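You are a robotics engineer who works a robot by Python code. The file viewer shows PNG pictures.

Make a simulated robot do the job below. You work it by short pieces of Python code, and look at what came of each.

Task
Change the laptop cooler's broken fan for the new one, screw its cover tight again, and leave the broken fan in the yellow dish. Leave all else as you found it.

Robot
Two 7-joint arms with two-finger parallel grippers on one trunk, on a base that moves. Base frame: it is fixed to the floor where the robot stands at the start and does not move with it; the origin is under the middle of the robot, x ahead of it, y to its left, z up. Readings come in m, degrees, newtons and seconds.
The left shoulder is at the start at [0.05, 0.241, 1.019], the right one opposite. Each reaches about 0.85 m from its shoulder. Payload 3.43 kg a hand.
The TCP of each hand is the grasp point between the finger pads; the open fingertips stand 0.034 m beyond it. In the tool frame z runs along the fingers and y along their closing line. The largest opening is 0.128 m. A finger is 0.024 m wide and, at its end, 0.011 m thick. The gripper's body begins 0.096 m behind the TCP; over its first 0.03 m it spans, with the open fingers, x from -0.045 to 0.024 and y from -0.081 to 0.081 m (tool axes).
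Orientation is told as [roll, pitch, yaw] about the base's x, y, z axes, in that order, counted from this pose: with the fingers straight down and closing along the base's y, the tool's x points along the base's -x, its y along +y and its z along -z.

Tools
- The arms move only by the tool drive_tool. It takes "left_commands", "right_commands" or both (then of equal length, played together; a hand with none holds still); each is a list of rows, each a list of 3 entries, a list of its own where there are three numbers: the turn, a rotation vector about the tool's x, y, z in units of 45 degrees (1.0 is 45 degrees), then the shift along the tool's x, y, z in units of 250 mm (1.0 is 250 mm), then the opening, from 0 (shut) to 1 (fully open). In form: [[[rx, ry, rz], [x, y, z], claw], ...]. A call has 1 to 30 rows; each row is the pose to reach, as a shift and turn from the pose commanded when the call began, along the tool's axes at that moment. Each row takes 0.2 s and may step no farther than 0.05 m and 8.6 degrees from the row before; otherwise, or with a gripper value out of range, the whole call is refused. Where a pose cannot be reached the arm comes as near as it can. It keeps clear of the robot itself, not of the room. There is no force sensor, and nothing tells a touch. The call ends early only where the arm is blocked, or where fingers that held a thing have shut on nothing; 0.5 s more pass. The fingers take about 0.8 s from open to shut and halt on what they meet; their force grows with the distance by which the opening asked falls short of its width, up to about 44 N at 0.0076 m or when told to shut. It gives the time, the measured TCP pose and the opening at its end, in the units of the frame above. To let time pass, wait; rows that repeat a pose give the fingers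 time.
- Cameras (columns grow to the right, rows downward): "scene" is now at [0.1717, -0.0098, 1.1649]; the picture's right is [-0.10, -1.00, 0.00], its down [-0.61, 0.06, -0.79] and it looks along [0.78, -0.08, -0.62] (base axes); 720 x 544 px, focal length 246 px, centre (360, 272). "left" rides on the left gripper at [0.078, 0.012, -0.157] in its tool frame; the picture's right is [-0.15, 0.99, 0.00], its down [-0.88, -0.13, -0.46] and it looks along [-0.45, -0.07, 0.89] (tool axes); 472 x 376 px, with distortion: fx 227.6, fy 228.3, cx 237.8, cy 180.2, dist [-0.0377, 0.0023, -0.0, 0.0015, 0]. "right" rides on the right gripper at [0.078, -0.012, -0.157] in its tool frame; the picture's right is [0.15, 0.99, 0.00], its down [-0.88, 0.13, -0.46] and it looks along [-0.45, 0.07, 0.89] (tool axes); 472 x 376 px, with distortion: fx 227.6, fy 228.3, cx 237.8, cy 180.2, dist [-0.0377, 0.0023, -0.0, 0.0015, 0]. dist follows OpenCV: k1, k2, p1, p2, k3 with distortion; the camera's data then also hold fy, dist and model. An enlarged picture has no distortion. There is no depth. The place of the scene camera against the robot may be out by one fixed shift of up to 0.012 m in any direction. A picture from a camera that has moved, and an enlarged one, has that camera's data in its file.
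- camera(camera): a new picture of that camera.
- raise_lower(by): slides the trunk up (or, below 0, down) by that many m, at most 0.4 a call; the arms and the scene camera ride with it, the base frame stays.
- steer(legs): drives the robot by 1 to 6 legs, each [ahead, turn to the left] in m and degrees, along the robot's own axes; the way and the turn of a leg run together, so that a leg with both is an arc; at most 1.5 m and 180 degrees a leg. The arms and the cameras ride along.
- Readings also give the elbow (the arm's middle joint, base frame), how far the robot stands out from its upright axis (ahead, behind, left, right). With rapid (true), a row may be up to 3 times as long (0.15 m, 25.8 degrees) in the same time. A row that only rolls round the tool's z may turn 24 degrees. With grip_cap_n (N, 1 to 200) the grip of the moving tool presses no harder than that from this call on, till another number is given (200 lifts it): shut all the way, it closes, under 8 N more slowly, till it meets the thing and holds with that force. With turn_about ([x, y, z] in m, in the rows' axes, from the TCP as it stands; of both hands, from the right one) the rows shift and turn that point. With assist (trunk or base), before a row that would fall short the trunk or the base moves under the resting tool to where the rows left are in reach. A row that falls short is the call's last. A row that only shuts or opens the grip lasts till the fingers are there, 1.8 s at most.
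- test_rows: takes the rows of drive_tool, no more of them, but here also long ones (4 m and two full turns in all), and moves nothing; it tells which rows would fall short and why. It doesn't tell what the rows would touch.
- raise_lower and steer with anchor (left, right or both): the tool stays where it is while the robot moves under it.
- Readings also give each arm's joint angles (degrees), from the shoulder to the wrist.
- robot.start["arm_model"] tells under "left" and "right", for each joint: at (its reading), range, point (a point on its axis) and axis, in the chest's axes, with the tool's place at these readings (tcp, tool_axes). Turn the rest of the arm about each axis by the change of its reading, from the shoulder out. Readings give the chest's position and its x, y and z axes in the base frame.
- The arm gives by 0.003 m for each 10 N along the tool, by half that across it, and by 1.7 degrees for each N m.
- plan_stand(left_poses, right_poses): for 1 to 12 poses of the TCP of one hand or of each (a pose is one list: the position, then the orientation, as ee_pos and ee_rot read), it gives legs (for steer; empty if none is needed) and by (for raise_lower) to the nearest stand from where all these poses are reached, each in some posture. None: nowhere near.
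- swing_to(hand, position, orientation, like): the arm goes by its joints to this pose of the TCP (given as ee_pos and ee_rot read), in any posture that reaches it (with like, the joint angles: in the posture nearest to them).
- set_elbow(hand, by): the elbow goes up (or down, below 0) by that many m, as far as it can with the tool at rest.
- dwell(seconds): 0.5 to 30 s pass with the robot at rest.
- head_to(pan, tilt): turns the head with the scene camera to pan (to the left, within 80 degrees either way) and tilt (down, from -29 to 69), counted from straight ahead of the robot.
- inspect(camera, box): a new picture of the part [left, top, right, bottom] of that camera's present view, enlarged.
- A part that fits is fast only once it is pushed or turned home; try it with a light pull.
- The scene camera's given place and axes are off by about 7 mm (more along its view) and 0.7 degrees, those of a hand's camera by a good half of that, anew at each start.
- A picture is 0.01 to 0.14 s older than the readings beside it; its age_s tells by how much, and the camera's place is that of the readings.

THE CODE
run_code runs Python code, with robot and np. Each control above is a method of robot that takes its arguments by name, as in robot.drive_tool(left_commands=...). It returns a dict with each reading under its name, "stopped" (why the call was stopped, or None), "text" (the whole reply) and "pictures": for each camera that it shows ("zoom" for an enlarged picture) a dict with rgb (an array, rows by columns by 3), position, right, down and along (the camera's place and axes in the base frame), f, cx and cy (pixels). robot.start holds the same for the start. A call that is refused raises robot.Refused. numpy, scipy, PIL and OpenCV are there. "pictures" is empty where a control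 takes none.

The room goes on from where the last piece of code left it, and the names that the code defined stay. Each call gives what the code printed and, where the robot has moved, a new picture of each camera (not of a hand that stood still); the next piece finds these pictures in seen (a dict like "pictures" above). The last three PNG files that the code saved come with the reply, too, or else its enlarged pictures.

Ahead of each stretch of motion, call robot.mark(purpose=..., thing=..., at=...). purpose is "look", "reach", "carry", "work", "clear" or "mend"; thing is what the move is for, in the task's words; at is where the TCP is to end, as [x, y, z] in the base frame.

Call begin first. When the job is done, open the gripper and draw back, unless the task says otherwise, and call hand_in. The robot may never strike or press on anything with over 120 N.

Request:
begin()

```text
The code runs in /workdir/runs/start0.
time: 0.0
left_ee_pos: [0.4308, 0.0965, 1.0306]
left_ee_rot: [0.1, 0.1, -0.1]
left_opening: 0.1278
left_joint angles: [115.0, 23.6, -78.5, 85.6, -67.2, 112.0, -111.2]
left_elbow: [0.3116, 0.345, 1.1469]
right_ee_pos: [0.3166, -0.1975, 1.0402]
right_ee_rot: [0.0, 0.0, -0.1]
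right_opening: 0.1279
right_joint angles: [-14.7, 139.8, 51.0, 112.5, -36.2, 91.0, -127.3]
right_elbow: [0.122, -0.4306, 1.2539]
trunk travel left (down, up): [-0.191, 0.21]
robot x, y, heading: [-0.0029, 0.001, 0.2]
stands out: [0.475, 0.28, 0.414, 0.501]
chest position: [0.0002, -0.0002, 1.0189]
chest axes: [[1.0, 0.0, 0.0], [0.0, 1.0, 0.0], [0.0, 0.0, 1.0]]
head pan, tilt: [-5.5, 38.1]
at 0 s; pictures: scene, right, left
```

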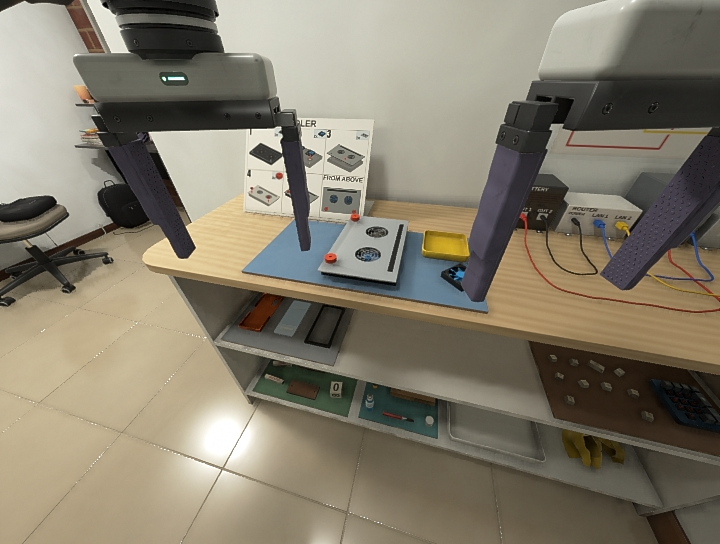

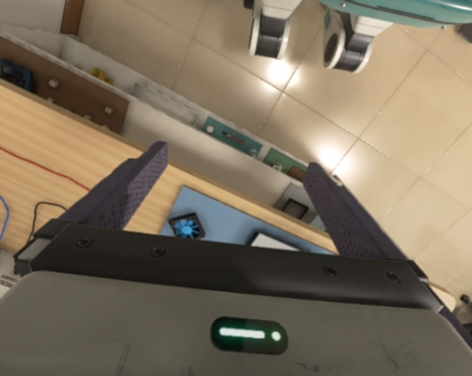

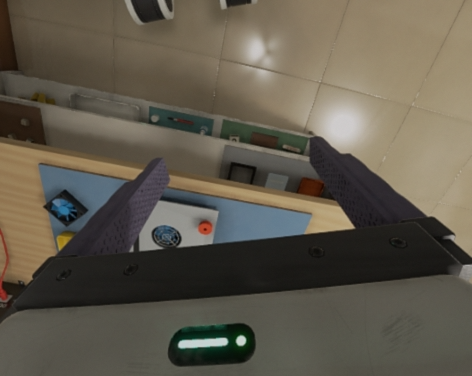

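```python
from PIL import Image
import json
def save(p,name,scale=1):
    im=Image.fromarray(np.asarray(p['rgb']).astype('uint8'))
    if scale!=1: im=im.resize((int(im.width*scale),int(im.height*scale)),Image.LANCZOS)
    im.save(name)
r=robot.inspect(camera='scene',box=[240,110,380,225]); z1=r['pictures']['zoom']; save(z1,'z1.png'); print(r['text'])
r=robot.inspect(camera='scene',box=[305,200,425,295]); z2=r['pictures']['zoom']; save(z2,'z2.png')
r=robot.inspect(camera='scene',box=[400,215,520,315]); z3=r['pictures']['zoom']; save(z3,'z3.png')
print({k:v for k,v in z1.items() if k!='rgb'}, z1['rgb'].shape)
print(robot.start.keys())
print(robot.start['arm_model'])
```

```text
4.73 times; it has an f, cx and cy of its own
{'position': array([ 0.1717, -0.0098,  1.1649]), 'right': array([-0.0964, -0.9953,  0.    ]), 'down': array([-0.6137,  0.0594, -0.7873]), 'along': array([ 0.7836, -0.0759, -0.6166]), 'f': 1162.1, 'cx': 596.5, 'cy': 766.3, 'age_s': 0.02} (544, 720, 3)
dict_keys(['stopped', 'text', 'time', 'left_ee_pos', 'left_ee_rot', 'left_opening', 'left_joint angles', 'left_elbow', 'right_ee_pos', 'right_ee_rot', 'right_opening', 'right_joint angles', 'right_elbow', 'trunk travel left (down, up)', 'robot x, y, heading', 'stands out', 'chest position', 'chest axes', 'head pan, tilt', 'pictures', 'arm_model'])
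{'left': {'at': [114.99, 23.64, -78.52, 85.59, -67.22, 111.99, -111.17], 'range': [[-66.0, 170.0], [-23.0, 147.0], [-147.0, 147.0], [2.0, 144.0], [-164.0, 164.0], [-115.0, 115.0], [-172.0, 172.0]], 'point': [[0.05, 0.1768, 0.0], [0.05, 0.2412, 0.0], [0.1272, 0.2784, 0.036], [0.3128, 0.3475, 0.1269], [0.3612, 0.2739, 0.1701], [0.4295, 0.0976, 0.2467], [0.4296, 0.0975, 0.1917]], 'axis': [[0.0, -1.0, 0.0], [-0.4225, 0.0, 0.9064], [-0.8303, -0.4009, -0.3871], [0.4864, -0.1823, -0.8545], [-0.3351, 0.8643, -0.3752], [0.9323, 0.3617, 0.0004], [-0.0007, 0.0006, 1.0]], 'slides': [False, False, False, False, False, False, False], 'tcp': [0.4297, 0.0974, 0.0107], 'tool_axes': [[-1.0, -0.0006, -0.0007], [-0.0006, 1.0, -0.0006], [0.0007, -0.0006, -1.0]]}, 'right': {'at': [-14.69, 139.84, 50.98, 112.46, -36.17, 91.02, -127.26], 'range': [[-66.0, 170.0], [-23.0, 147.0], [-147.0, 147.0], [2.0, 144.0], [-164.0, 164.0], [-115.0, 115.0], [-172.0, 172.0]], 'point': [[0.05, -0.1767, 0.0], [0.05, -0.2411, 0.0], [0.068, -0.3011, 0.0687], [0.1248, -0.4292, 0.2357], [0.1922, -0.3603, 0.2536], [0.3158, -0.1981, 0.2573], [0.3159, -0.1981, 0.2023]], 'axis': [[0.0, -1.0, 0.0], [-0.9673, 0.0, 0.2535], [0.1937, -0.645, 0.7392], [-0.6487, 0.4811, 0.5897], [0.6062, 0.7951, 0.0181], [-0.7952, 0.6063, -0.0004], [0.0005, 0.0001, -1.0]], 'slides': [False, False, False, False, False, False, False], 'tcp': [0.316, -0.1981, 0.0213], 'tool_axes': [[-1.0, 0.0011, -0.0005], [0.0011, 1.0, 0.0001], [0.0005, 0.0001, -1.0]]}}
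at 0 s; pictures: z1.png, z2.png, z3.png
```

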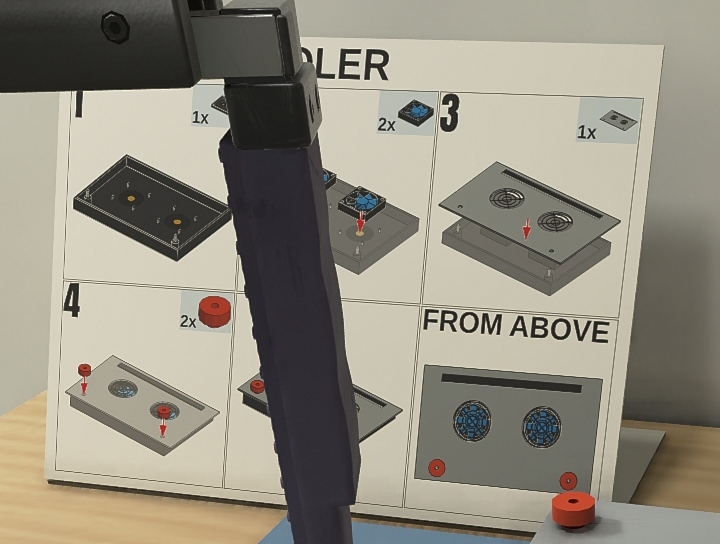

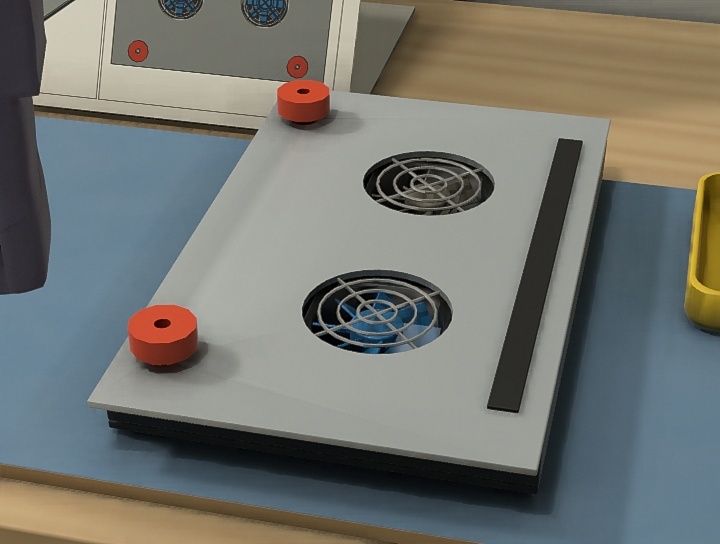

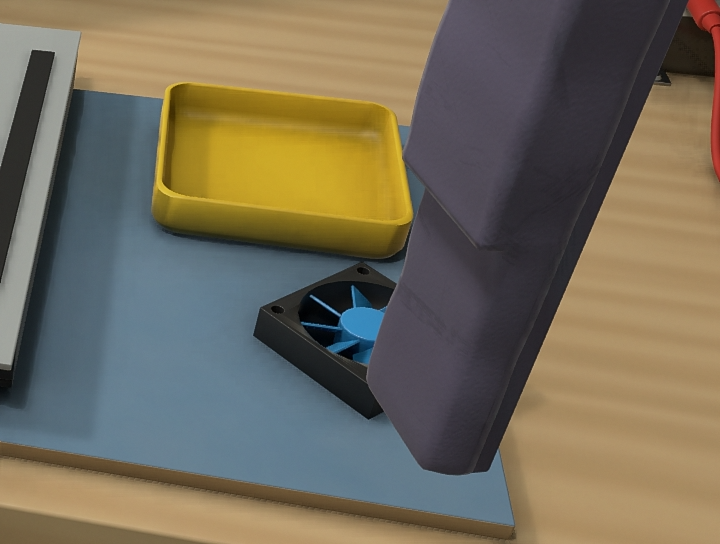

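```python
def zoom(cam,box,name=None):
    r=robot.inspect(camera=cam,box=[float(b) for b in box]); z=r['pictures']['zoom']
    if name: save(z,name)
    return z
za=zoom('scene',[245,130,305,175],'z1.png')
zb=zoom('scene',[295,128,375,185],'z2.png')
zc=zoom('scene',[245,170,325,225],'z3.png')
```

```text
at 0 s; pictures: z1.png, z2.png, z3.png
```

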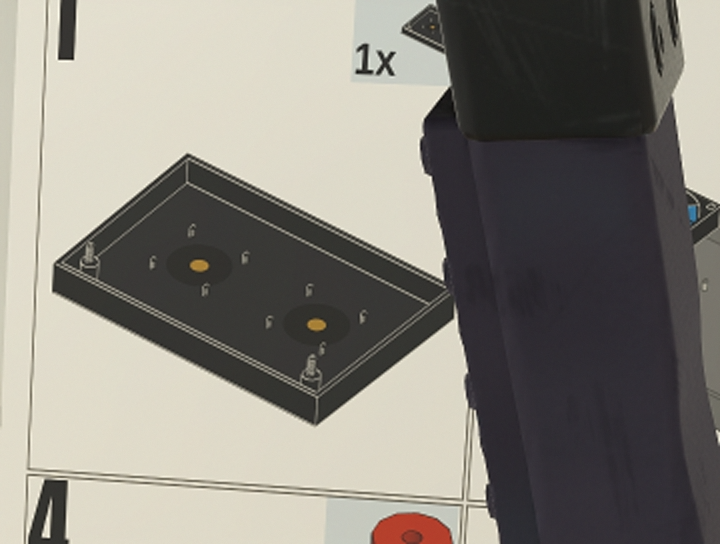

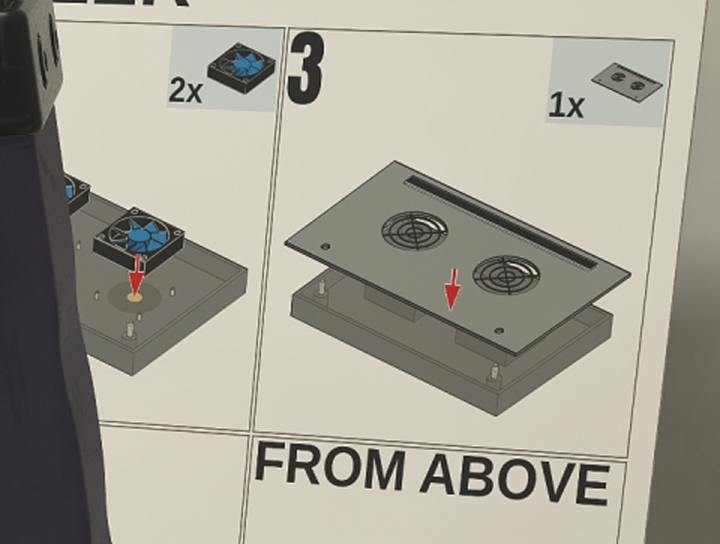

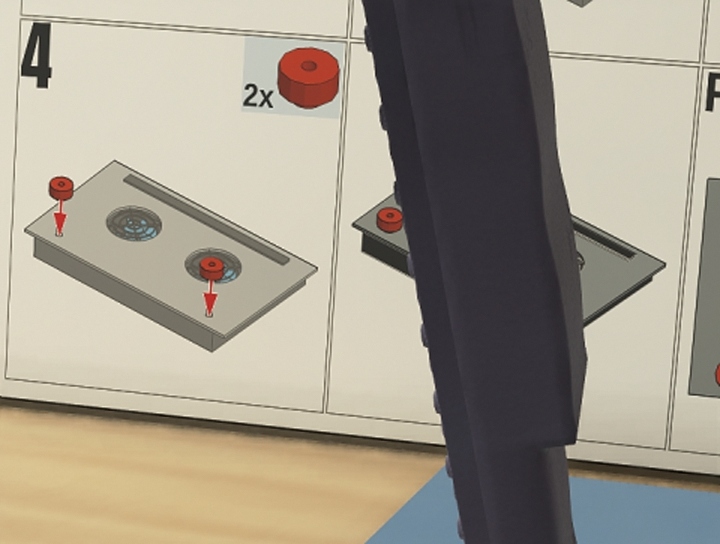

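```python
zl=zoom('left',[130,180,250,270],'z1.png')
zl2=zoom('left',[25,160,145,260],'z2.png')
zr=zoom('right',[150,170,310,280],'z3.png')
for z in (zl,zl2,zr): print({k:v for k,v in z.items() if k!='rgb'}, z['rgb'].shape)
for k,z in robot.start['pictures'].items(): print(k,{k:v for k,v in z.items() if k!='rgb'}, z['rgb'].shape)
```

```text
{'position': array([0.3533, 0.1095, 1.1874]), 'right': array([ 0.1452,  0.9894, -0.0011]), 'down': array([ 0.8801, -0.1286,  0.457 ]), 'along': array([ 0.452 , -0.0674, -0.8895]), 'f': 881.3, 'cx': 424.5, 'cy': 12.3, 'age_s': 0.051} (376, 472, 3)
{'position': array([0.3533, 0.1095, 1.1874]), 'right': array([ 0.1452,  0.9894, -0.0011]), 'down': array([ 0.8801, -0.1286,  0.457 ]), 'along': array([ 0.452 , -0.0674, -0.8895]), 'f': 825.0, 'cx': 808.4, 'cy': 75.6, 'age_s': 0.051} (376, 472, 3)
{'position': array([ 0.2383, -0.2098,  1.1977]), 'right': array([-1.449e-01,  9.895e-01,  2.000e-04]), 'down': array([0.8803, 0.1288, 0.4565]), 'along': array([ 0.4517,  0.0664, -0.8897]), 'f': 663.1, 'cx': 259.6, 'cy': 55.9, 'age_s': 0.032} (376, 472, 3)
scene {'position': array([ 0.1717, -0.0098,  1.1649]), 'right': array([-0.0964, -0.9953,  0.    ]), 'down': array([-0.6137,  0.0594, -0.7873]), 'along': array([ 0.7836, -0.0759, -0.6166]), 'f': 245.7, 'cx': 360.0, 'cy': 272.0, 'age_s': 0.02} (544, 720, 3)
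right {'position': array([ 0.2383, -0.2098,  1.1977]), 'right': array([-1.449e-01,  9.895e-01,  2.000e-04]), 'down': array([0.8803, 0.1288, 0.4565]), 'along': array([ 0.4517,  0.0664, -0.8897]), 'f': 227.6, 'cx': 237.8, 'cy': 180.2, 'fy': 228.3, 'dist': array([-0.0377,  0.0023, -0.    ,  0.0015,  0.    ]), 'model': 'radial', 'age_s': 0.032} (376, 472, 3)
left {'position': array([0.3533, 0.1095, 1.1874]), 'right': array([ 0.1452,  0.9894, -0.0011]), 'down': array([ 0.8801, -0.1286,  0.457 ]), 'along': array([ 0.452 , -0.0674, -0.8895]), 'f': 227.6, 'cx': 237.8, 'cy': 180.2, 'fy': 228.3, 'dist': array([-0.0377,  0.0023, -0.    ,  0.0015,  0.    ]), 'model': 'radial', 'age_s': 0.051} (376, 472, 3)
at 0 s; pictures: z1.png, z2.png, z3.png
```

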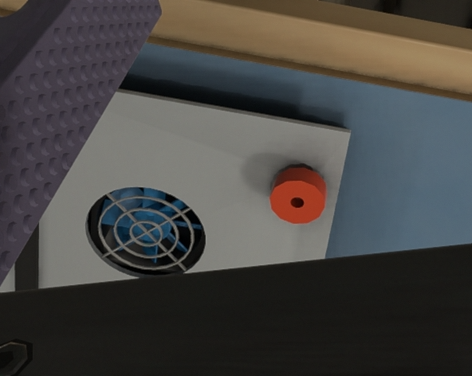

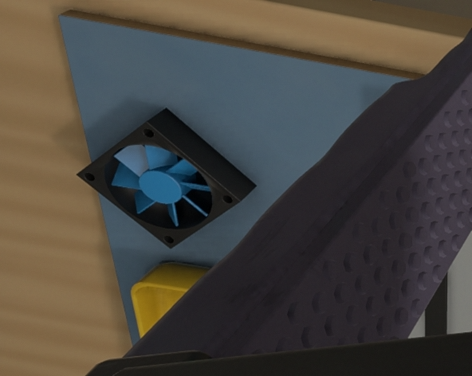

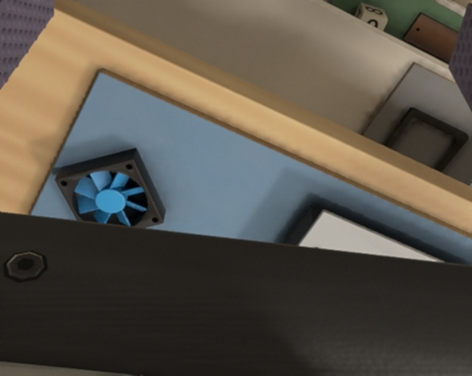

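```python
import cv2
from scipy.spatial.transform import Rotation as Rot
np.set_printoptions(precision=4,suppress=True,linewidth=160)
def ray(p,u,v):
    if 'dist' in p:
        K=np.array([[p['f'],0,p['cx']],[0,p.get('fy',p['f']),p['cy']],[0,0,1]])
        x,y=cv2.undistortPoints(np.array([[[u,v]]],float),K,np.array(p['dist'],float))[0,0]
    else:
        x=(u-p['cx'])/p['f']; y=(v-p['cy'])/p.get('fy',p['f'])
    d=np.array(p['along'])+x*np.array(p['right'])+y*np.array(p['down'])
    return np.array(p['position'],float),d/np.linalg.norm(d)
def tri(obs):
    A=np.zeros((3,3));b=np.zeros(3);rs=[ray(*o) for o in obs]
    for o,d in rs:
        M=np.eye(3)-np.outer(d,d);A+=M;b+=M@o
    X=np.linalg.solve(A,b)
    return X,[round(float(np.linalg.norm(np.cross(X-o,d))),4) for o,d in rs]
def onz(p,u,v,z):
    o,d=ray(p,u,v); return o+d*(z-o[2])/d[2]
def proj(p,X):
    X=np.asarray(X,float)-p['position']; z=X@p['along']
    x=X@p['right']/z;y=X@p['down']/z
    if 'dist' in p:
        k1,k2,p1,p2,k3=p['dist'];r2=x*x+y*y;s=1+k1*r2+k2*r2*r2+k3*r2**3
        x,y=x*s+2*p1*x*y+p2*(r2+2*x*x),y*s+p1*(r2+2*y*y)+2*p2*x*y
    return np.array([p['cx']+p['f']*x,p['cy']+p.get('fy',p['f'])*y]).T
print('nut',tri([(z2,162,323),(zl,297,202)]))
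print('NL',tri([(z2,88,402),(zl,350,130)]))
print('NR',tri([(z2,538,471),(zr,322,210)]))
print('grille',tri([(z2,378,312),(zl,147,232)]))
print('hub',tri([(z3,363,322),(zl2,160,187),(zr,110,201)]))
print('hub',tri([(zl2,160,187),(zr,110,201)]))
print('mat',tri([(z3,515,527),(zl2,59,15),(zr,100,71)]))
print('mat',tri([(zl2,59,15),(zr,100,71)]))
```

```text
nut (array([0.6037, 0.0123, 0.8701]), [0.0018, 0.0018])
NL (array([0.5786, 0.0403, 0.8546]), [0.0019, 0.0019])
NR (array([ 0.5379, -0.1206,  0.8393]), [0.0048, 0.0048])
grille (array([ 0.6246, -0.0701,  0.8543]), [0.0029, 0.0029])
hub (array([ 0.5544, -0.2657,  0.8326]), [0.0075, 0.005, 0.0045])
hub (array([ 0.5552, -0.2698,  0.8253]), [0.0018, 0.0018])
mat (array([ 0.4595, -0.2805,  0.8174]), [0.0061, 0.0051, 0.0031])
mat (array([ 0.4596, -0.2835,  0.8101]), [0.0018, 0.0018])
at 0 s; pictures: none, as the robot has not moved
```

```python
S0=robot.start['pictures']['scene']
for n,uv in dict(NL=(88,402),NR=(538,471),FR=(610,120),FL=(280,88),g1=(378,312),g2=(428,183),stripN=(503,409),stripF=(570,140)).items(): print(n,onz(z2,*uv,0.853))
for n,uv in dict(n1=(162,323),n2=(303,91)).items(): print(n,onz(z2,*uv,0.870))
for n,uv in dict(mNL=(242,271),mNR=(489,311),mFL=(295,219),sheetL=(244,211),sheetR=(363,221),tabNL=(145,263),tabR=(719,362),tabFL=(243,193)).items(): print(n,onz(S0,*uv,0.822))
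for n,uv in dict(a=(157,190),b=(170,83),c=(395,105),d=(412,225)).items(): print(n,onz(z3,*uv,0.842))
for n,uv in dict(a=(260,307),b=(362,261)).items(): print(n,onz(z3,*uv,0.837))
save(S0,'s.png',2)
zoom('scene',[225,195,345,295],'z1.png');
zoom('scene',[360,218,395,245],'z2.png');
```

```text
NL [0.5826 0.0392 0.853 ]
NR [ 0.5289 -0.1153  0.853 ]
FR [ 0.7859 -0.2063  0.853 ]
FL [ 0.8373 -0.048   0.853 ]
g1 [ 0.6303 -0.0727  0.853 ]
g2 [ 0.7319 -0.1081  0.853 ]
stripN [ 0.564 -0.11   0.853]
stripF [ 0.767  -0.1819  0.853 ]
n1 [0.6058 0.0111 0.87  ]
n2 [ 0.7967 -0.0566  0.87  ]
mNL [0.637  0.2148 0.822 ]
mNR [ 0.4656 -0.2822  0.822 ]
mFL [0.8943 0.1242 0.822 ]
sheetL [0.9708 0.299  0.822 ]
sheetR [ 0.8601 -0.0858  0.822 ]
tabNL [0.6912 0.4528 0.822 ]
tabR [ 0.3301 -0.5813  0.822 ]
tabFL [1.1404 0.3477 0.822 ]
a [ 0.6533 -0.2081  0.842 ]
b [ 0.7484 -0.2436  0.842 ]
c [ 0.7162 -0.346   0.842 ]
d [ 0.6161 -0.3082  0.842 ]
a [ 0.5733 -0.2267  0.837 ]
b [ 0.5995 -0.2803  0.837 ]
at 0 s; pictures: s.png, z1.png, z2.png
```

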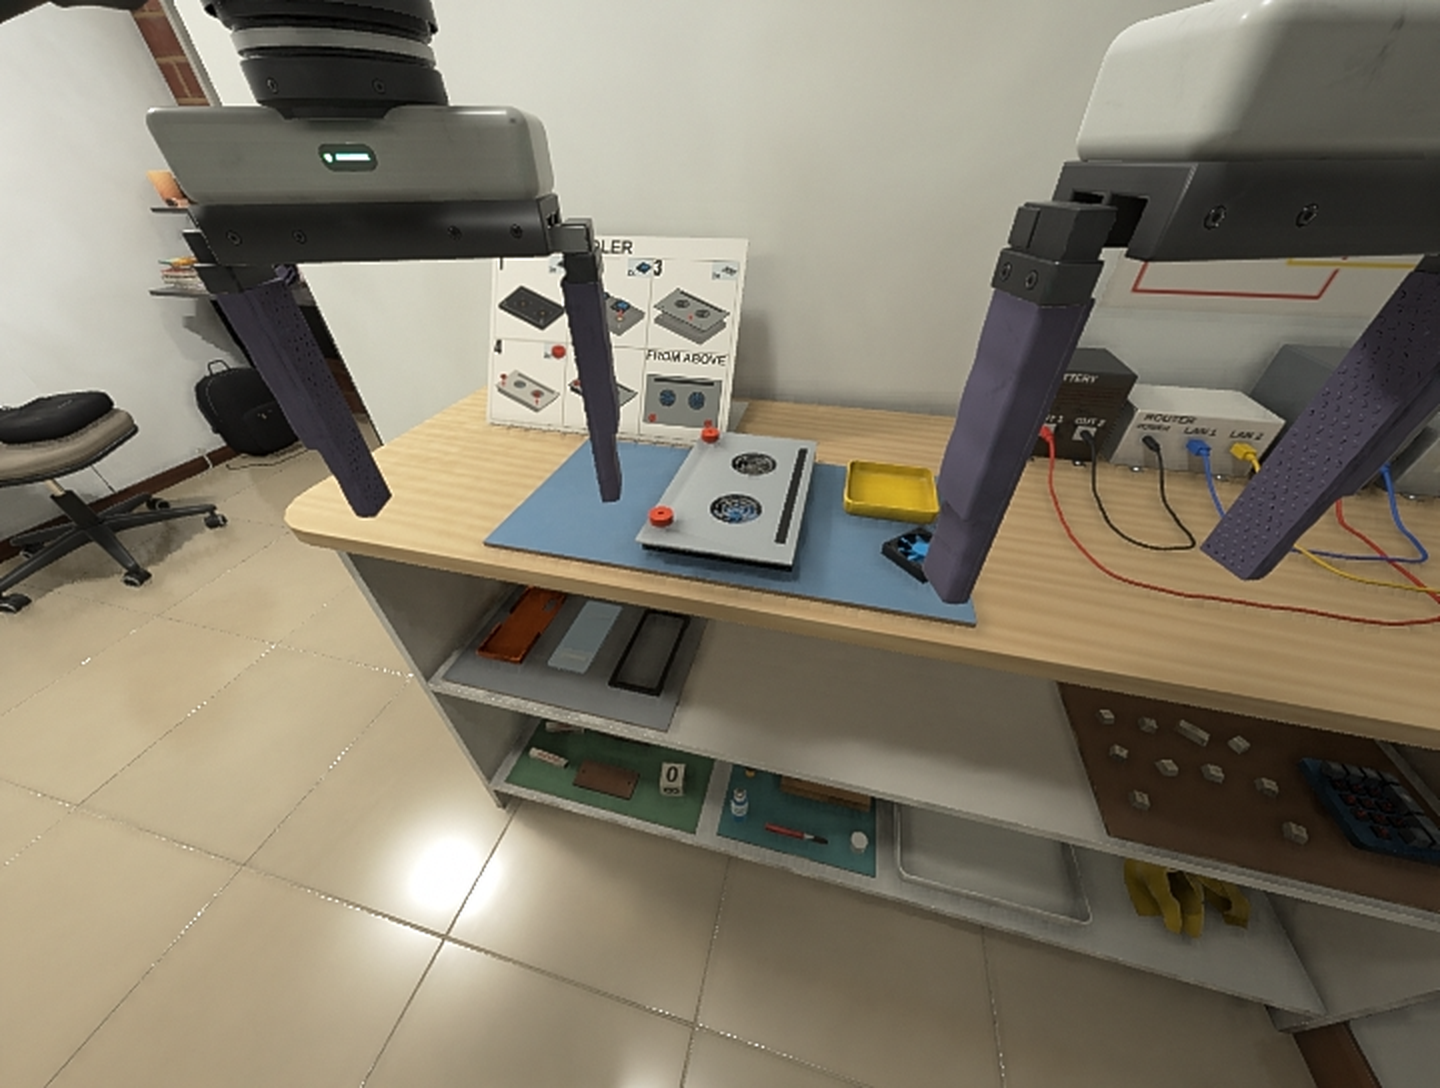

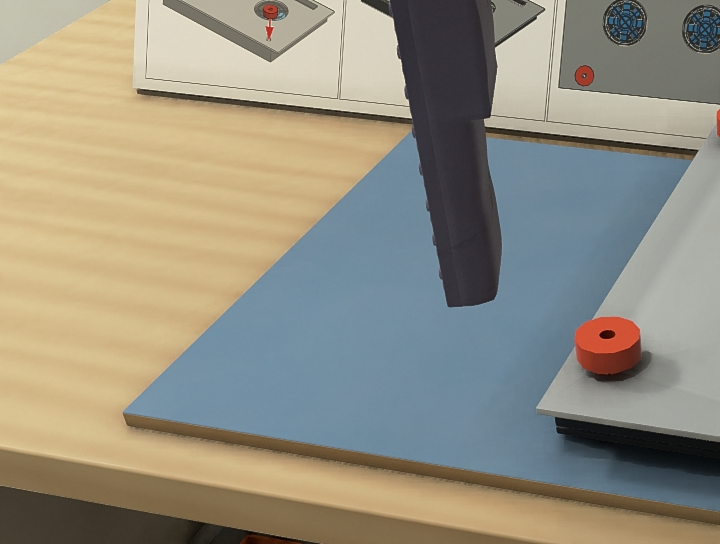

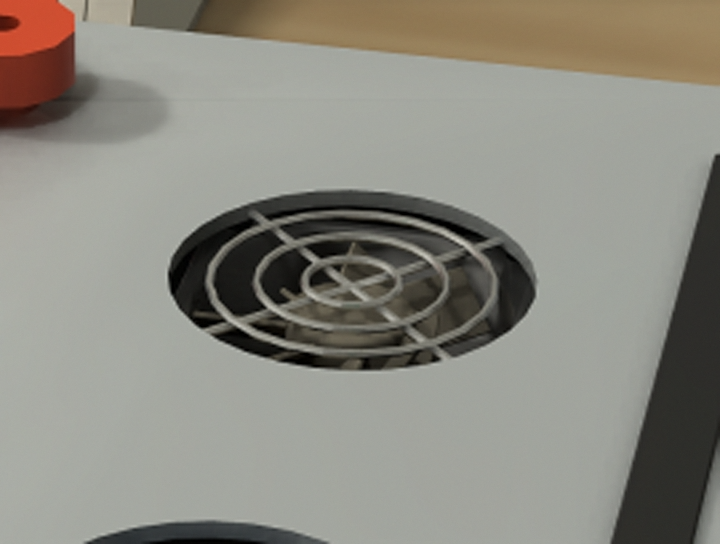

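```python
R0=robot.start['pictures']['right'];L0=robot.start['pictures']['left']
th=np.radians(-19.2); nT=np.array([np.cos(th),np.sin(th),0]); tT=np.array([-np.sin(th),np.cos(th),0]); ez=np.array([0,0,1.])
RT=np.c_[nT,tT,ez]
def T(X): return np.asarray(X)@RT
def W(X): return np.asarray(X)@RT.T
print('wheels',onz(R0,270,56,0.07),onz(R0,345,70,0.07),onz(L0,150,22,0.07))
for zm in (0.815,0.822,0.828):
    print(zm,'tray bottom',T(onz(z2,537,493,zm)),T(onz(z2,108,427,zm)))
for n,uv in dict(NL=(88,402),NR=(538,471),FR=(610,120),g1=(378,312),g2=(428,183)).items(): print(n,T(onz(z2,*uv,0.853)))
for n,uv in dict(n1=(162,323),n2=(303,91)).items(): print(n,T(onz(z2,*uv,0.870)))
b=T(onz(S0,244,211,0.818));print(b)
o,d=ray(S0,248,127);o=T(o);d=T(d);print(o+d*(b[1]-o[1])/d[1])
b=T(onz(S0,363,221,0.818));print(b)
o,d=ray(S0,374,119);o=T(o);d=T(d);print(o+d*(b[1]-o[1])/d[1])
zoom('right',[220,0,472,120],'z1.png');
zoom('scene',[315,245,360,280],'z2.png');
zoom('scene',[375,262,410,292],'z3.png');
```

```text
wheels [ 0.1855 -0.0747  0.07  ] [0.1884 0.2723 0.07  ] [ 0.1405 -0.2297  0.07  ]
0.815 tray bottom [0.5699 0.0661 0.815 ] [0.5692 0.2369 0.815 ]
0.822 tray bottom [0.5618 0.0657 0.822 ] [0.5612 0.2331 0.822 ]
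0.828 tray bottom [0.5549 0.0654 0.828 ] [0.5542 0.2299 0.828 ]
NL [0.5373 0.2286 0.853 ]
NR [0.5374 0.0651 0.853 ]
FR [0.81   0.0637 0.853 ]
g1 [0.6192 0.1386 0.853 ]
g2 [0.7268 0.1386 0.853 ]
n1 [0.5685 0.2097 0.87  ]
n2 [0.771  0.2085 0.87  ]
[0.8261 0.6081 0.818 ]
[0.9584 0.6081 1.0457]
[0.8483 0.2037 0.818 ]
[0.9792 0.2037 1.0756]
at 0 s; pictures: z1.png, z2.png, z3.png
```

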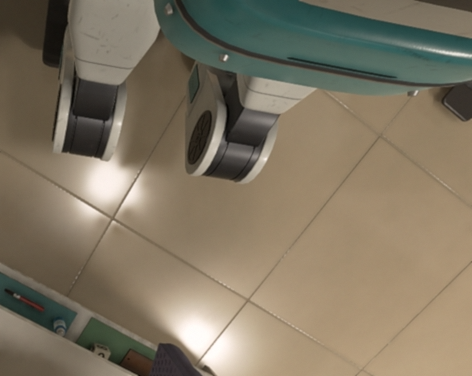

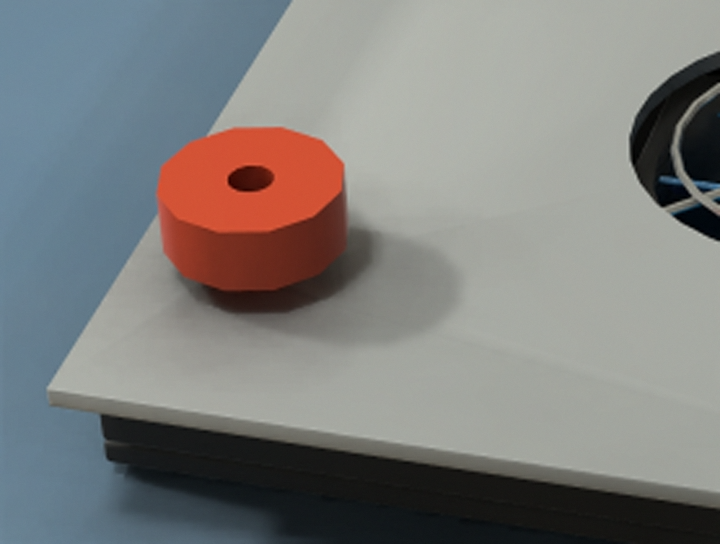

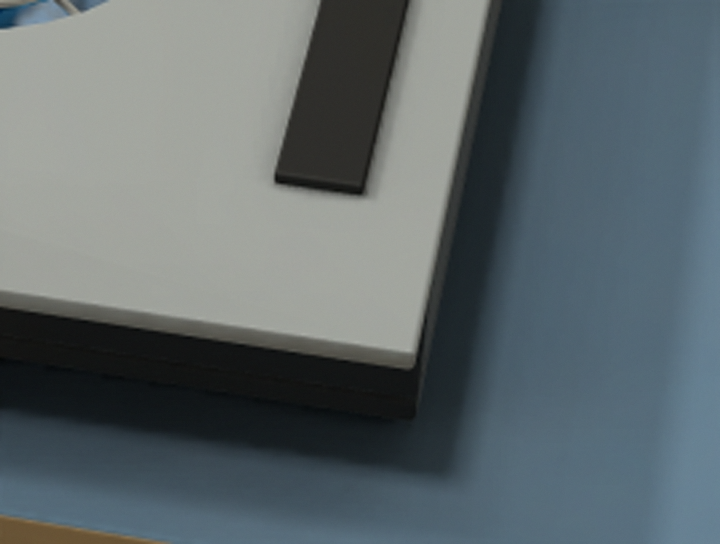

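```python
from scipy.optimize import least_squares
AM=robot.start['arm_model']
def rv(v): return Rot.from_rotvec(v).as_matrix()
def _rot(a,t):
    K=np.array([[0,-a[2],a[1]],[a[2],0,-a[0]],[-a[1],a[0],0]]);return np.eye(3)+np.sin(t)*K+(1-np.cos(t))*K@K
AMn={h:{k:np.array(v,float) for k,v in AM[h].items()} for h in AM}
for h in AMn: AMn[h]['axis']/=np.linalg.norm(AMn[h]['axis'],axis=1)[:,None]
def fk(h,q,full=False):
    m=AMn[h];R=np.eye(3);t=np.zeros(3);pts=[];axs=[]
    for i in range(7):
        a=m['axis'][i];p=m['point'][i];pts.append(R@p+t);axs.append(R@a)
        Ri=_rot(a,np.radians(q[i]-m['at'][i]));t=R@(p-Ri@p)+t;R=R@Ri
    P=R@m['tcp']+t;RR=R@m['tool_axes'].T
    return (P,RR,np.array(pts),np.array(axs)) if full else (P,RR)
RD=np.diag([-1.,1,-1])
def Rof(rpy): return Rot.from_euler('xyz',rpy,degrees=True).as_matrix()@RD
def rpyof(R): return Rot.from_matrix(R@RD).as_euler('xyz',degrees=True)
def ik(h,P,R,q0,it=60):
    q=np.array(q0,float);lo,hi=AMn[h]['range'].T
    for _ in range(it):
        p,r,pts,axs=fk(h,q,True)
        e=np.r_[P-p,0.3*Rot.from_matrix(R@r.T).as_rotvec()]
        if np.linalg.norm(e)<1e-4: break
        J=np.r_[np.cross(axs,p-pts).T,0.3*axs.T]
        for k in range(3):
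            dq=np.degrees(J.T@np.linalg.solve(J@J.T+1e-4*np.eye(6),e))
            bad=((q<=lo+1)&(dq<0))|((q>=hi-1)&(dq>0))
            if not bad.any(): break
            J[:,bad]=0
        dq*=min(1,15/max(1e-9,np.abs(dq).max()));q=np.clip(q+dq,lo+1,hi-1)
    return q,np.linalg.norm(e)
for h in AMn:
    p=AMn[h]['point'];print(np.linalg.norm(p[3]-p[1]),np.linalg.norm(p[5]-p[3]))
    for e in (2,10,20,40,144):
        q=AMn[h]['at'].copy();q[3]=e;pts=fk(h,q,True)[2];print(e,np.linalg.norm(pts[5]-pts[1]))
def pose(P,R): return [float(x) for x in np.r_[P,rpyof(R)]]
def Rh(yawT,up=1):
    a=np.radians(yawT);z=W([np.cos(a),np.sin(a),0]);y=up*ez;return np.c_[np.cross(y,z),y,z]
def Rv(yawT): return Rof([0,0,yawT-19.2])
Lp=[pose(W([0.568,0.21,0.89]),Rv(0)),pose(W([0.771,0.209,0.89]),Rv(0)),pose(W([0.771,0.209,0.94]),Rv(0))]
Rp=[pose(W([0.727,0.139,0.87]),Rv(0)),pose(W([0.727,0.139,0.93]),Rv(0)),pose(W([0.611,-0.07,0.86]),Rv(0))]
print(robot.plan_stand(left_poses=Lp,right_poses=Rp)['text'])
print(robot.plan_stand(left_poses=Lp+[pose(W([0.518,0.147,0.852]),Rh(0))],right_poses=Rp)['text'])
print(robot.plan_stand(left_poses=Lp+[pose(W([0.518,0.147,0.852]),Rh(0,-1))],right_poses=Rp)['text'])
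print(robot.plan_stand(left_poses=Lp+[pose(W([0.518,0.147,0.852]),Rh(-40,-1))],right_poses=Rp)['text'])
```

```text
0.3105915967955347 0.3007007482531428
2 0.6105833148264272
10 0.6111492769928202
20 0.6076718372117735
40 0.5869081403682702
144 0.22680628629917524
0.3106946089007661 0.3005907017856674
2 0.6105788323565308
10 0.6111411056124425
20 0.6076591606274564
40 0.5868869406094526
144 0.22676290384246633
legs: [[0.225, 0.0], [0.0, -15.0]]
by: 0.1
legs: None
by: None
legs: None
by: None
legs: [[0.225, 0.0], [0.0, -15.0]]
by: 0.1
at 0 s; pictures: scene
```

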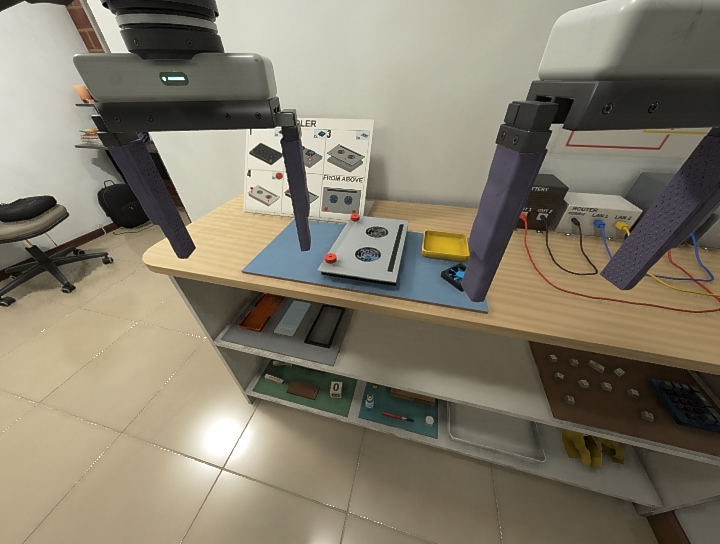

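```python
print('kneeR',tri([(R0,268,56),(L0,152,22)]))
print('kneeL',tri([(R0,343,72),(L0,238,6)]))
print('footL',onz(R0,465,38,0.02),'footR',onz(R0,248,10,0.02))
# shelf front at floor
print('shelf floor',T(onz(S0,251,403,0.0)),T(onz(S0,640,514,0.0)))
print('shelf',T(tri([(S0,334,365),(L0,221,178)])[0]))
print('green mat',T(tri([(S0,348,417),(L0,224,119)])[0]),tri([(S0,348,417),(L0,224,119)])[1])
zoom('left',[80,0,330,130],'z1.png');
save(R0,'z2.png',2);save(L0,'z3.png',2)
```

```text
kneeR (array([ 0.2037, -0.1216,  0.4054]), [0.0017, 0.0017])
kneeL (array([0.207 , 0.1294, 0.3968]), [0.0028, 0.0028])
footL [-0.0358  0.7993  0.02  ] footR [ 0.024  -0.1977  0.02  ]
shelf floor [0.5484 0.6535 0.    ] [ 0.5371 -0.8438  0.    ]
shelf [0.6439 0.2377 0.4056]
green mat [0.538  0.1929 0.1387] [0.0088, 0.0088]
at 0 s; pictures: z1.png, z2.png, z3.png
```

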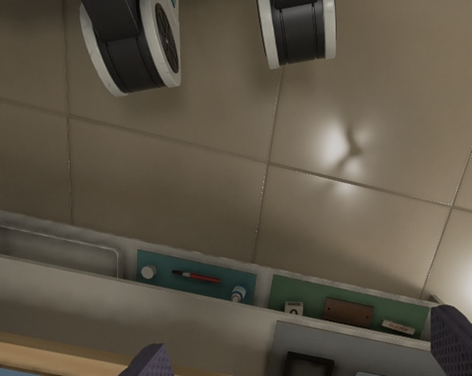

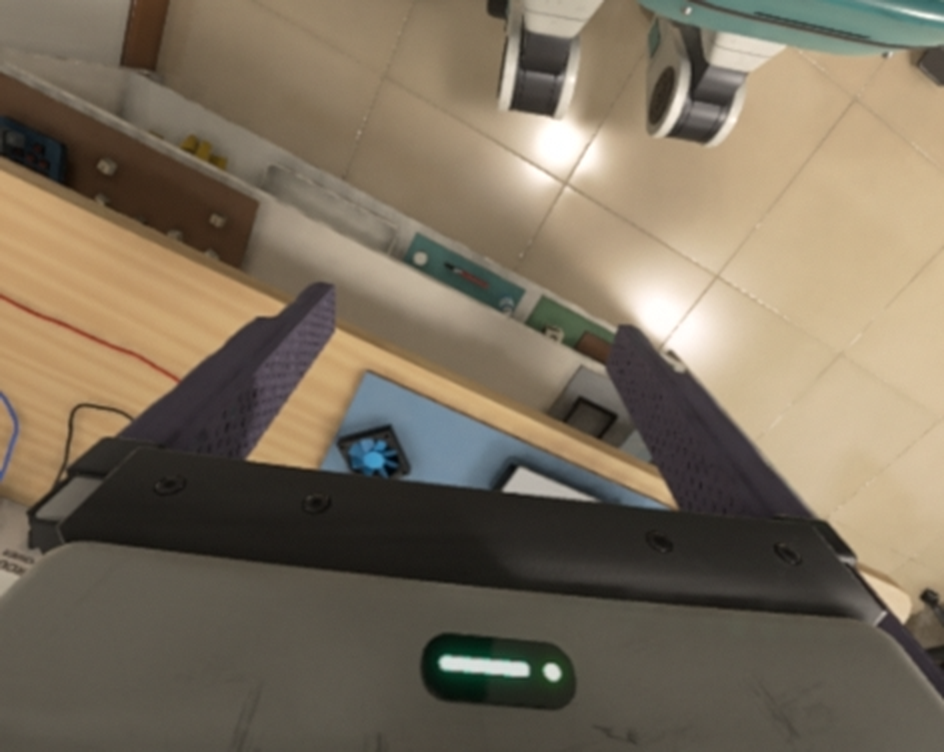

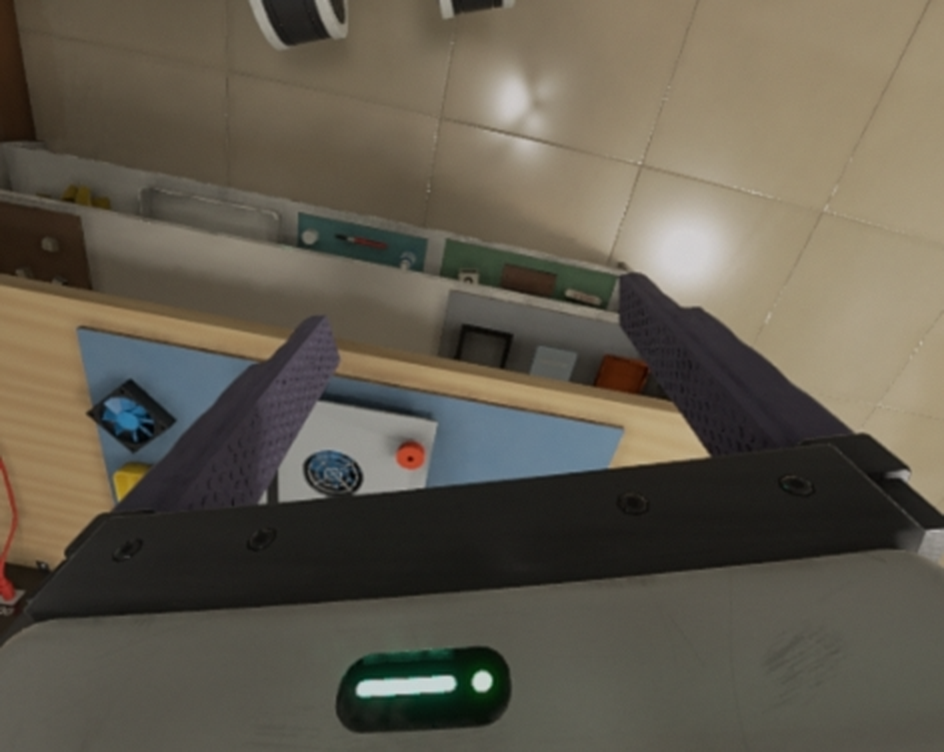

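```python
import time
ST=dict(robot.start)
def cur(h): return np.array(ST[h+'_ee_pos'],float),Rof(ST[h+'_ee_rot'])
def mkrows(P0,R0_,poses,claw):
    rows=[]
    for i,(P,R) in enumerate(poses):
        c=claw[i] if hasattr(claw,'__len__') else claw
        rows.append([[float(x) for x in Rot.from_matrix(R0_.T@R).as_rotvec()/np.radians(45)],[float(x) for x in R0_.T@(P-P0)/0.25],float(c)])
    return rows
def virt(stand):
    n,t,psi,dz=stand
    o=W([n,t,dz]);Rz=rv([0,0,np.radians(psi-19.2)])
    return lambda P,R:(Rz.T@(P-o),Rz.T@R)
def test(h,poses,stand=None):
    if stand is not None:
        f=virt(stand);poses=[f(*p) for p in poses]
    rows=mkrows(*cur(h),poses,0.5)
    try: return robot.test_rows(**{h+'_commands':rows})
    except robot.Refused as e: return {'text':'REFUSED '+str(e)}
t0=time.time()
stand=(0.27,-0.02,22,0.1)
r=test('right',[(W([0.568,0.21,0.95]),Rv(30)),(W([0.568,0.21,0.89]),Rv(30)),(W([0.771,0.209,0.94]),Rv(30)),(W([0.771,0.209,0.89]),Rv(30)),(W([0.727,0.139,0.865]),Rv(0)),(W([0.735,-0.035,0.865]),Rv(0)),(W([0.611,-0.07,0.86]),Rv(45))],stand)
print(r,time.time()-t0)
for up in (1,-1):
  for a in (0,-15,-30):
    r=test('left',[(W([0.50,0.25,0.90]),Rh(a,up)),(W([0.518,0.15,0.852]),Rh(a,up)),(W([0.518,0.15,0.90]),Rh(a,up)),(W([0.49,0.33,0.90]),Rh(a,up))],stand)
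    print(up,a,r['text'],time.time()-t0)
```

```text
{'stopped': None, 'text': 'right hand would fall short: row 1, 2, 3, 4, 5, 6 (row 1: joint 2 at its end (1 is at the shoulder); short by 0.242 m and 6.0 degrees; another posture of the arm reaches the last pose; with assist the robot looks for a place from which the rows are in reach)', 'right hand would fall short': 'row 1, 2, 3, 4, 5, 6 (row 1: joint 2 at its end (1 is at the shoulder); short by 0.242 m and 6.0 degrees; another posture of the arm reaches the last pose; with assist the robot looks for a place from which the rows are in reach)', 'pictures': {}} 0.49152207374572754
1 0 left hand would fall short: row 1, 2, 3, 4 (row 1: joint 4 at its end (1 is at the shoulder); short by 0.142 m and 71.0 degrees; another posture of the arm reaches the last pose; with assist the robot looks for a place from which the rows are in reach) 0.961094856262207
1 -15 left hand would fall short: row 1, 2, 3, 4 (row 1: joint 4 at its end (1 is at the shoulder); short by 0.154 m and 83.0 degrees; another posture of the arm reaches the last pose; with assist the robot looks for a place from which the rows are in reach) 1.2816576957702637
1 -30 left hand would fall short: row 1, 2, 3, 4 (row 1: joint 4 at its end (1 is at the shoulder); short by 0.163 m and 93.0 degrees; another posture of the arm reaches the last pose; with assist the robot looks for a place from which the rows are in reach) 1.6723227500915527
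-1 0 left hand would fall short: row 1, 2, 3, 4 (row 1: joint 4 at its end (1 is at the shoulder); short by 0.147 m and 59.0 degrees; another posture of the arm reaches the last pose; with assist the robot looks for a place from which the rows are in reach) 1.9635190963745117
-1 -15 left hand would fall short: row 1, 2, 3, 4 (row 1: joint 4 at its end (1 is at the shoulder); short by 0.133 m and 50.0 degrees; another posture of the arm reaches the last pose; with assist the robot looks for a place from which the rows are in reach) 2.236765146255493
-1 -30 left hand would fall short: row 1, 2, 3, 4 (row 1: joint 4 at its end (1 is at the shoulder); short by 0.105 m and 38.0 degrees; another posture of the arm reaches the last pose; with assist the robot looks for a place from which the rows are in reach) 2.5561468601226807
at 0 s; pictures: scene
```

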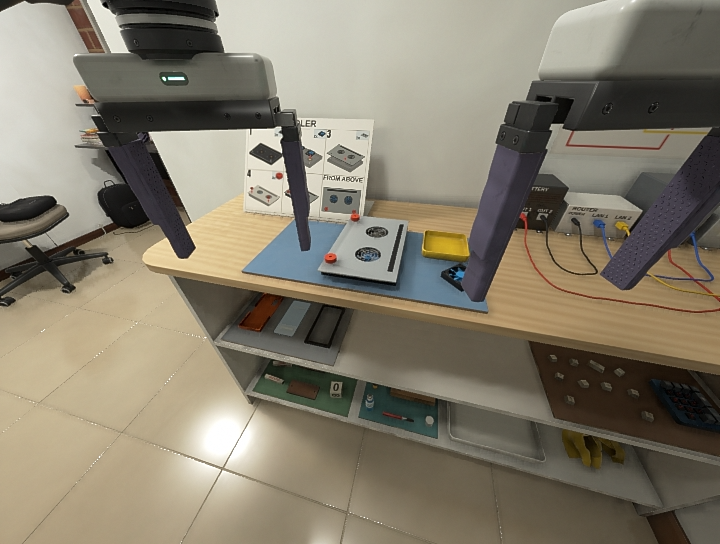

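```python
CH0=np.array([0,0,1.019])
rng=np.random.default_rng(0)
def margin(h,q):
    lo,hi=AMn[h]['range'].T;return np.minimum(q-lo,hi-q)
def allik(h,P,R,N=40):
    lo,hi=AMn[h]['range'].T;out=[]
    for i in range(N):
        q,e=ik(h,P,R,rng.uniform(lo,hi),40)
        if e<3e-4: out.append(q)
    out.sort(key=lambda q:-margin(h,q)[[0,1,2,4,5,6]].min())
    return out
def show(h,P,R,stand,k=4):
    P,R=virt(stand)(P,R);s=allik(h,P-CH0,R)
    for q in s[:k]:
        pts=fk(h,q,True)[2];print('  ',np.round(q),'elbow',pts[3].round(2),'wrist',pts[5].round(3))
    return s
for stand in [(0.27,-0.05,25,0.12)]:
    print(stand)
    for up in (1,-1):
        for a in (0,-15):
            print('pinch',up,a);show('left',W([0.518,0.147,0.852]),Rh(a,up),stand)
            print('aside');show('left',W([0.50,0.33,0.89]),Rh(a,up),stand,2)
    for n,p in dict(n1=[0.568,0.21,0.89],n2=[0.771,0.209,0.89],fan=[0.727,0.139,0.865],dish=[0.735,-0.035,0.865],new=[0.611,-0.07,0.86]).items():
        print(n);show('right',W(p),Rv(30),stand,3)
```

```text
(0.27, -0.05, 25, 0.12)
pinch 1 0
   [ -32.   37.  -45.  129. -104.  -31.   16.] elbow [-0.07  0.42 -0.23] wrist [ 0.094  0.173 -0.287]
   [  36.   45. -120.  129.  -78.  -83.   14.] elbow [ 0.18  0.45 -0.19] wrist [ 0.094  0.173 -0.287]
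   [ -46.   20.  -27.  129.   36.   13. -132.] elbow [-0.15  0.34 -0.22] wrist [ 0.094  0.174 -0.287]
   [-49.  13. -23. 129.  -1.  10. -98.] elbow [-0.17  0.31 -0.21] wrist [ 0.094  0.173 -0.287]
aside
   [ 18.  85. -85. 131. -93. -56.  50.] elbow [ 0.07  0.55 -0.04] wrist [ 0.155  0.347 -0.249]
   [ -30.   81.  -34.  131.   84.   50. -129.] elbow [ 0.04  0.55 -0.06] wrist [ 0.155  0.347 -0.249]
pinch 1 -15
   [ -2.  58. -71. 129. -98. -39.  29.] elbow [ 0.05  0.5  -0.18] wrist [ 0.127  0.225 -0.287]
   [ 13.  60. -87. 129. -94. -47.  27.] elbow [ 0.09  0.5  -0.17] wrist [ 0.127  0.225 -0.287]
   [ -28.   47.  -39.  129.   62.   20. -139.] elbow [-0.04  0.46 -0.2 ] wrist [ 0.127  0.225 -0.287]
   [ -37.   37.  -27.  129.   22.   11. -103.] elbow [-0.09  0.42 -0.21] wrist [ 0.127  0.225 -0.287]
aside
   [  23.   89.  -84.  123.   64.   48. -103.] elbow [ 0.06  0.55 -0.02] wrist [ 0.188  0.399 -0.249]
   [   7.   89.  -68.  123. -116.  -48.   77.] elbow [ 0.06  0.55 -0.02] wrist [ 0.188  0.399 -0.249]
pinch -1 0
   [ -1.  49. -79. 129.  91.  57.  11.] elbow [ 0.05  0.46 -0.22] wrist [ 0.094  0.174 -0.287]
   [-14.  46. -65. 129.  87.  48.  12.] elbow [ 0.    0.45 -0.22] wrist [ 0.094  0.174 -0.287]
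   [-25.  42. -53. 129.  82.  39.  13.] elbow [-0.04  0.44 -0.22] wrist [ 0.094  0.174 -0.287]
   [  32.   46. -116.  129.  100.   80.   14.] elbow [ 0.16  0.45 -0.2 ] wrist [ 0.094  0.174 -0.287]
aside
   [ 11.  85. -77. 131.  87.  56.  50.] elbow [ 0.06  0.55 -0.05] wrist [ 0.155  0.347 -0.249]
   [-17.  83. -48. 131.  85.  52.  51.] elbow [ 0.05  0.55 -0.05] wrist [ 0.155  0.347 -0.249]
pinch -1 -15
   [ 19.  60. -94. 129.  88.  50.  27.] elbow [ 0.1   0.5  -0.16] wrist [ 0.127  0.226 -0.287]
   [ -30.   46.  -38.  129. -121.  -19. -137.] elbow [-0.05  0.46 -0.2 ] wrist [ 0.127  0.225 -0.287]
   [-32.  43. -34. 129.  52.  16.  50.] elbow [-0.06  0.45 -0.21] wrist [ 0.127  0.226 -0.287]
   [-37.  38. -28. 129.  28.  11.  71.] elbow [-0.09  0.42 -0.21] wrist [ 0.127  0.225 -0.287]
aside
   [  36.   89.  -97.  123. -116.  -48. -103.] elbow [ 0.06  0.55 -0.02] wrist [ 0.188  0.399 -0.249]
   [ -14.   89.  -46.  123. -117.  -47. -103.] elbow [ 0.06  0.55 -0.02] wrist [ 0.188  0.399 -0.249]
n1
   [ 82.  -6. -84.  84. -99.  96. -96.] elbow [ 0.35 -0.19 -0.04] wrist [ 0.38   0.11  -0.013]
   [ 104.   -8. -107.   84.  107.  -73.   82.] elbow [ 0.35 -0.18  0.07] wrist [ 0.38   0.11  -0.013]
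   [ 106.   -9. -110.   84.  -70.   71.  -99.] elbow [ 0.34 -0.17  0.08] wrist [ 0.38   0.11  -0.013]
n2
   [  89.   -5.  -92.   46.  -89.   88. -134.] elbow [ 0.36 -0.2  -0.  ] wrist [ 0.563  0.023 -0.013]
   [ 86.  -5. -85.  46.  84. -91.  45.] elbow [ 0.36 -0.2  -0.02] wrist [ 0.564  0.023 -0.013]
   [  86.   -5.  -84.   46.  -98.   92. -135.] elbow [ 0.36 -0.2  -0.02] wrist [ 0.563  0.023 -0.013]
fan
   [  95.   11. -104.   79.   97.  -78.   61.] elbow [ 0.36 -0.28  0.02] wrist [ 0.494 -0.022 -0.038]
   [  89.   12.  -95.   79.  -90.   84. -118.] elbow [ 0.36 -0.29 -0.01] wrist [ 0.494 -0.022 -0.038]
   [  88.   12.  -94.   79.  -91.   85. -118.] elbow [ 0.36 -0.29 -0.01] wrist [ 0.494 -0.022 -0.038]
dish
   [  89.   45.  -95.  110.  -93.   84. -120.] elbow [ 0.28 -0.45 -0.01] wrist [ 0.428 -0.183 -0.038]
   [ 77.  44. -81. 110.  81. -93.  59.] elbow [ 0.28 -0.44 -0.05] wrist [ 0.428 -0.183 -0.038]
   [  72.   44.  -74.  110. -102.   97. -121.] elbow [ 0.28 -0.44 -0.07] wrist [ 0.428 -0.183 -0.038]
new
   [ 89.  48. -99. 136.  82. -84.  83.] elbow [ 0.27 -0.46 -0.01] wrist [ 0.301 -0.162 -0.043]
   [ 106.   44. -117.  136.   87.  -71.   84.] elbow [ 0.28 -0.44  0.06] wrist [ 0.301 -0.162 -0.043]
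   [  60.   46.  -69.  136. -105.  103. -101.] elbow [ 0.25 -0.45 -0.11] wrist [ 0.301 -0.162 -0.043]
at 0 s; pictures: none, as the robot has not moved
```

```python
def okstand(h,P,R,stand):
    P,R=virt(stand)(P,R)
    r=robot.plan_stand(**{h+'_poses':[pose(P,R)]})
    return (r['legs']==[] or (r['legs'] is not None and len(r['legs'])==0)) and abs(r['by'])<1e-6, r['text'].replace('\n',' ')
for stand in [(0.27,-0.02,20,0.13),(0.27,-0.04,22,0.13)]:
    print(stand)
    for a in (0,-10,-20):
        for n in (0.518,0.485):
            P,R=W([n,0.147,0.852]),Rh(a,1)
            w=virt(stand)(P-0.236*R[:,2],R)[0]
            print(a,n,w.round(3),okstand('left',P,R,stand))
    for n,p in dict(n1=[0.568,0.21,0.89],n1h=[0.568,0.21,0.97],n2=[0.771,0.209,0.89],n2h=[0.771,0.209,0.95],new=[0.611,-0.07,0.85]).items():
        print(n,okstand('right',W(p),Rv(30),stand))
```

```text
(0.27, -0.02, 20, 0.13)
0 0.518 [0.068 0.153 0.722] (False, 'legs: [[0.0, -90.0], [0.075, 0.0], [0.0, 90.0]] by: 0.0')
0 0.485 [0.037 0.164 0.722] (False, 'legs: [[0.0, -90.0], [0.075, 0.0], [0.0, 90.0]] by: 0.0')
-10 0.518 [0.086 0.19  0.722] (False, 'legs: [[0.0, -90.0], [0.075, 0.0], [0.0, 90.0]] by: 0.0')
-10 0.485 [0.055 0.201 0.722] (False, 'legs: [[-0.075, 0.0]] by: 0.0')
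-20 0.518 [0.109 0.224 0.722] (True, 'legs: [] by: 0.0')
-20 0.485 [0.078 0.235 0.722] (False, 'legs: [[0.0, -90.0], [0.075, 0.0], [0.0, 90.0]] by: 0.0')
n1 (True, 'legs: [] by: 0.0')
n1h (True, 'legs: [] by: 0.0')
n2 (False, 'legs: [[0.0, 45.0], [0.1061, 0.0], [0.0, -45.0]] by: 0.0')
n2h (False, 'legs: [[0.0, 45.0], [0.1061, 0.0], [0.0, -45.0]] by: 0.0')
new (True, 'legs: [] by: 0.0')
(0.27, -0.04, 22, 0.13)
0 0.518 [0.081 0.169 0.722] (False, 'legs: [[0.0, -90.0], [0.075, 0.0], [0.0, 90.0]] by: 0.0')
0 0.485 [0.051 0.181 0.722] (False, 'legs: [[0.0, -90.0], [0.075, 0.0], [0.0, 90.0]] by: 0.0')
-10 0.518 [0.1   0.206 0.722] (False, 'legs: [[-0.075, 0.0]] by: 0.0')
-10 0.485 [0.069 0.218 0.722] (False, 'legs: [[-0.075, 0.0]] by: 0.0')
-20 0.518 [0.125 0.238 0.722] (True, 'legs: [] by: 0.0')
-20 0.485 [0.094 0.251 0.722] (True, 'legs: [] by: 0.0')
n1 (True, 'legs: [] by: 0.0')
n1h (True, 'legs: [] by: 0.0')
n2 (False, 'legs: [[0.0, 45.0], [0.1061, 0.0], [0.0, -45.0]] by: 0.0')
n2h (False, 'legs: [[0.0, 45.0], [0.1061, 0.0], [0.0, -45.0]] by: 0.0')
new (True, 'legs: [] by: 0.0')
at 0 s; pictures: scene
```

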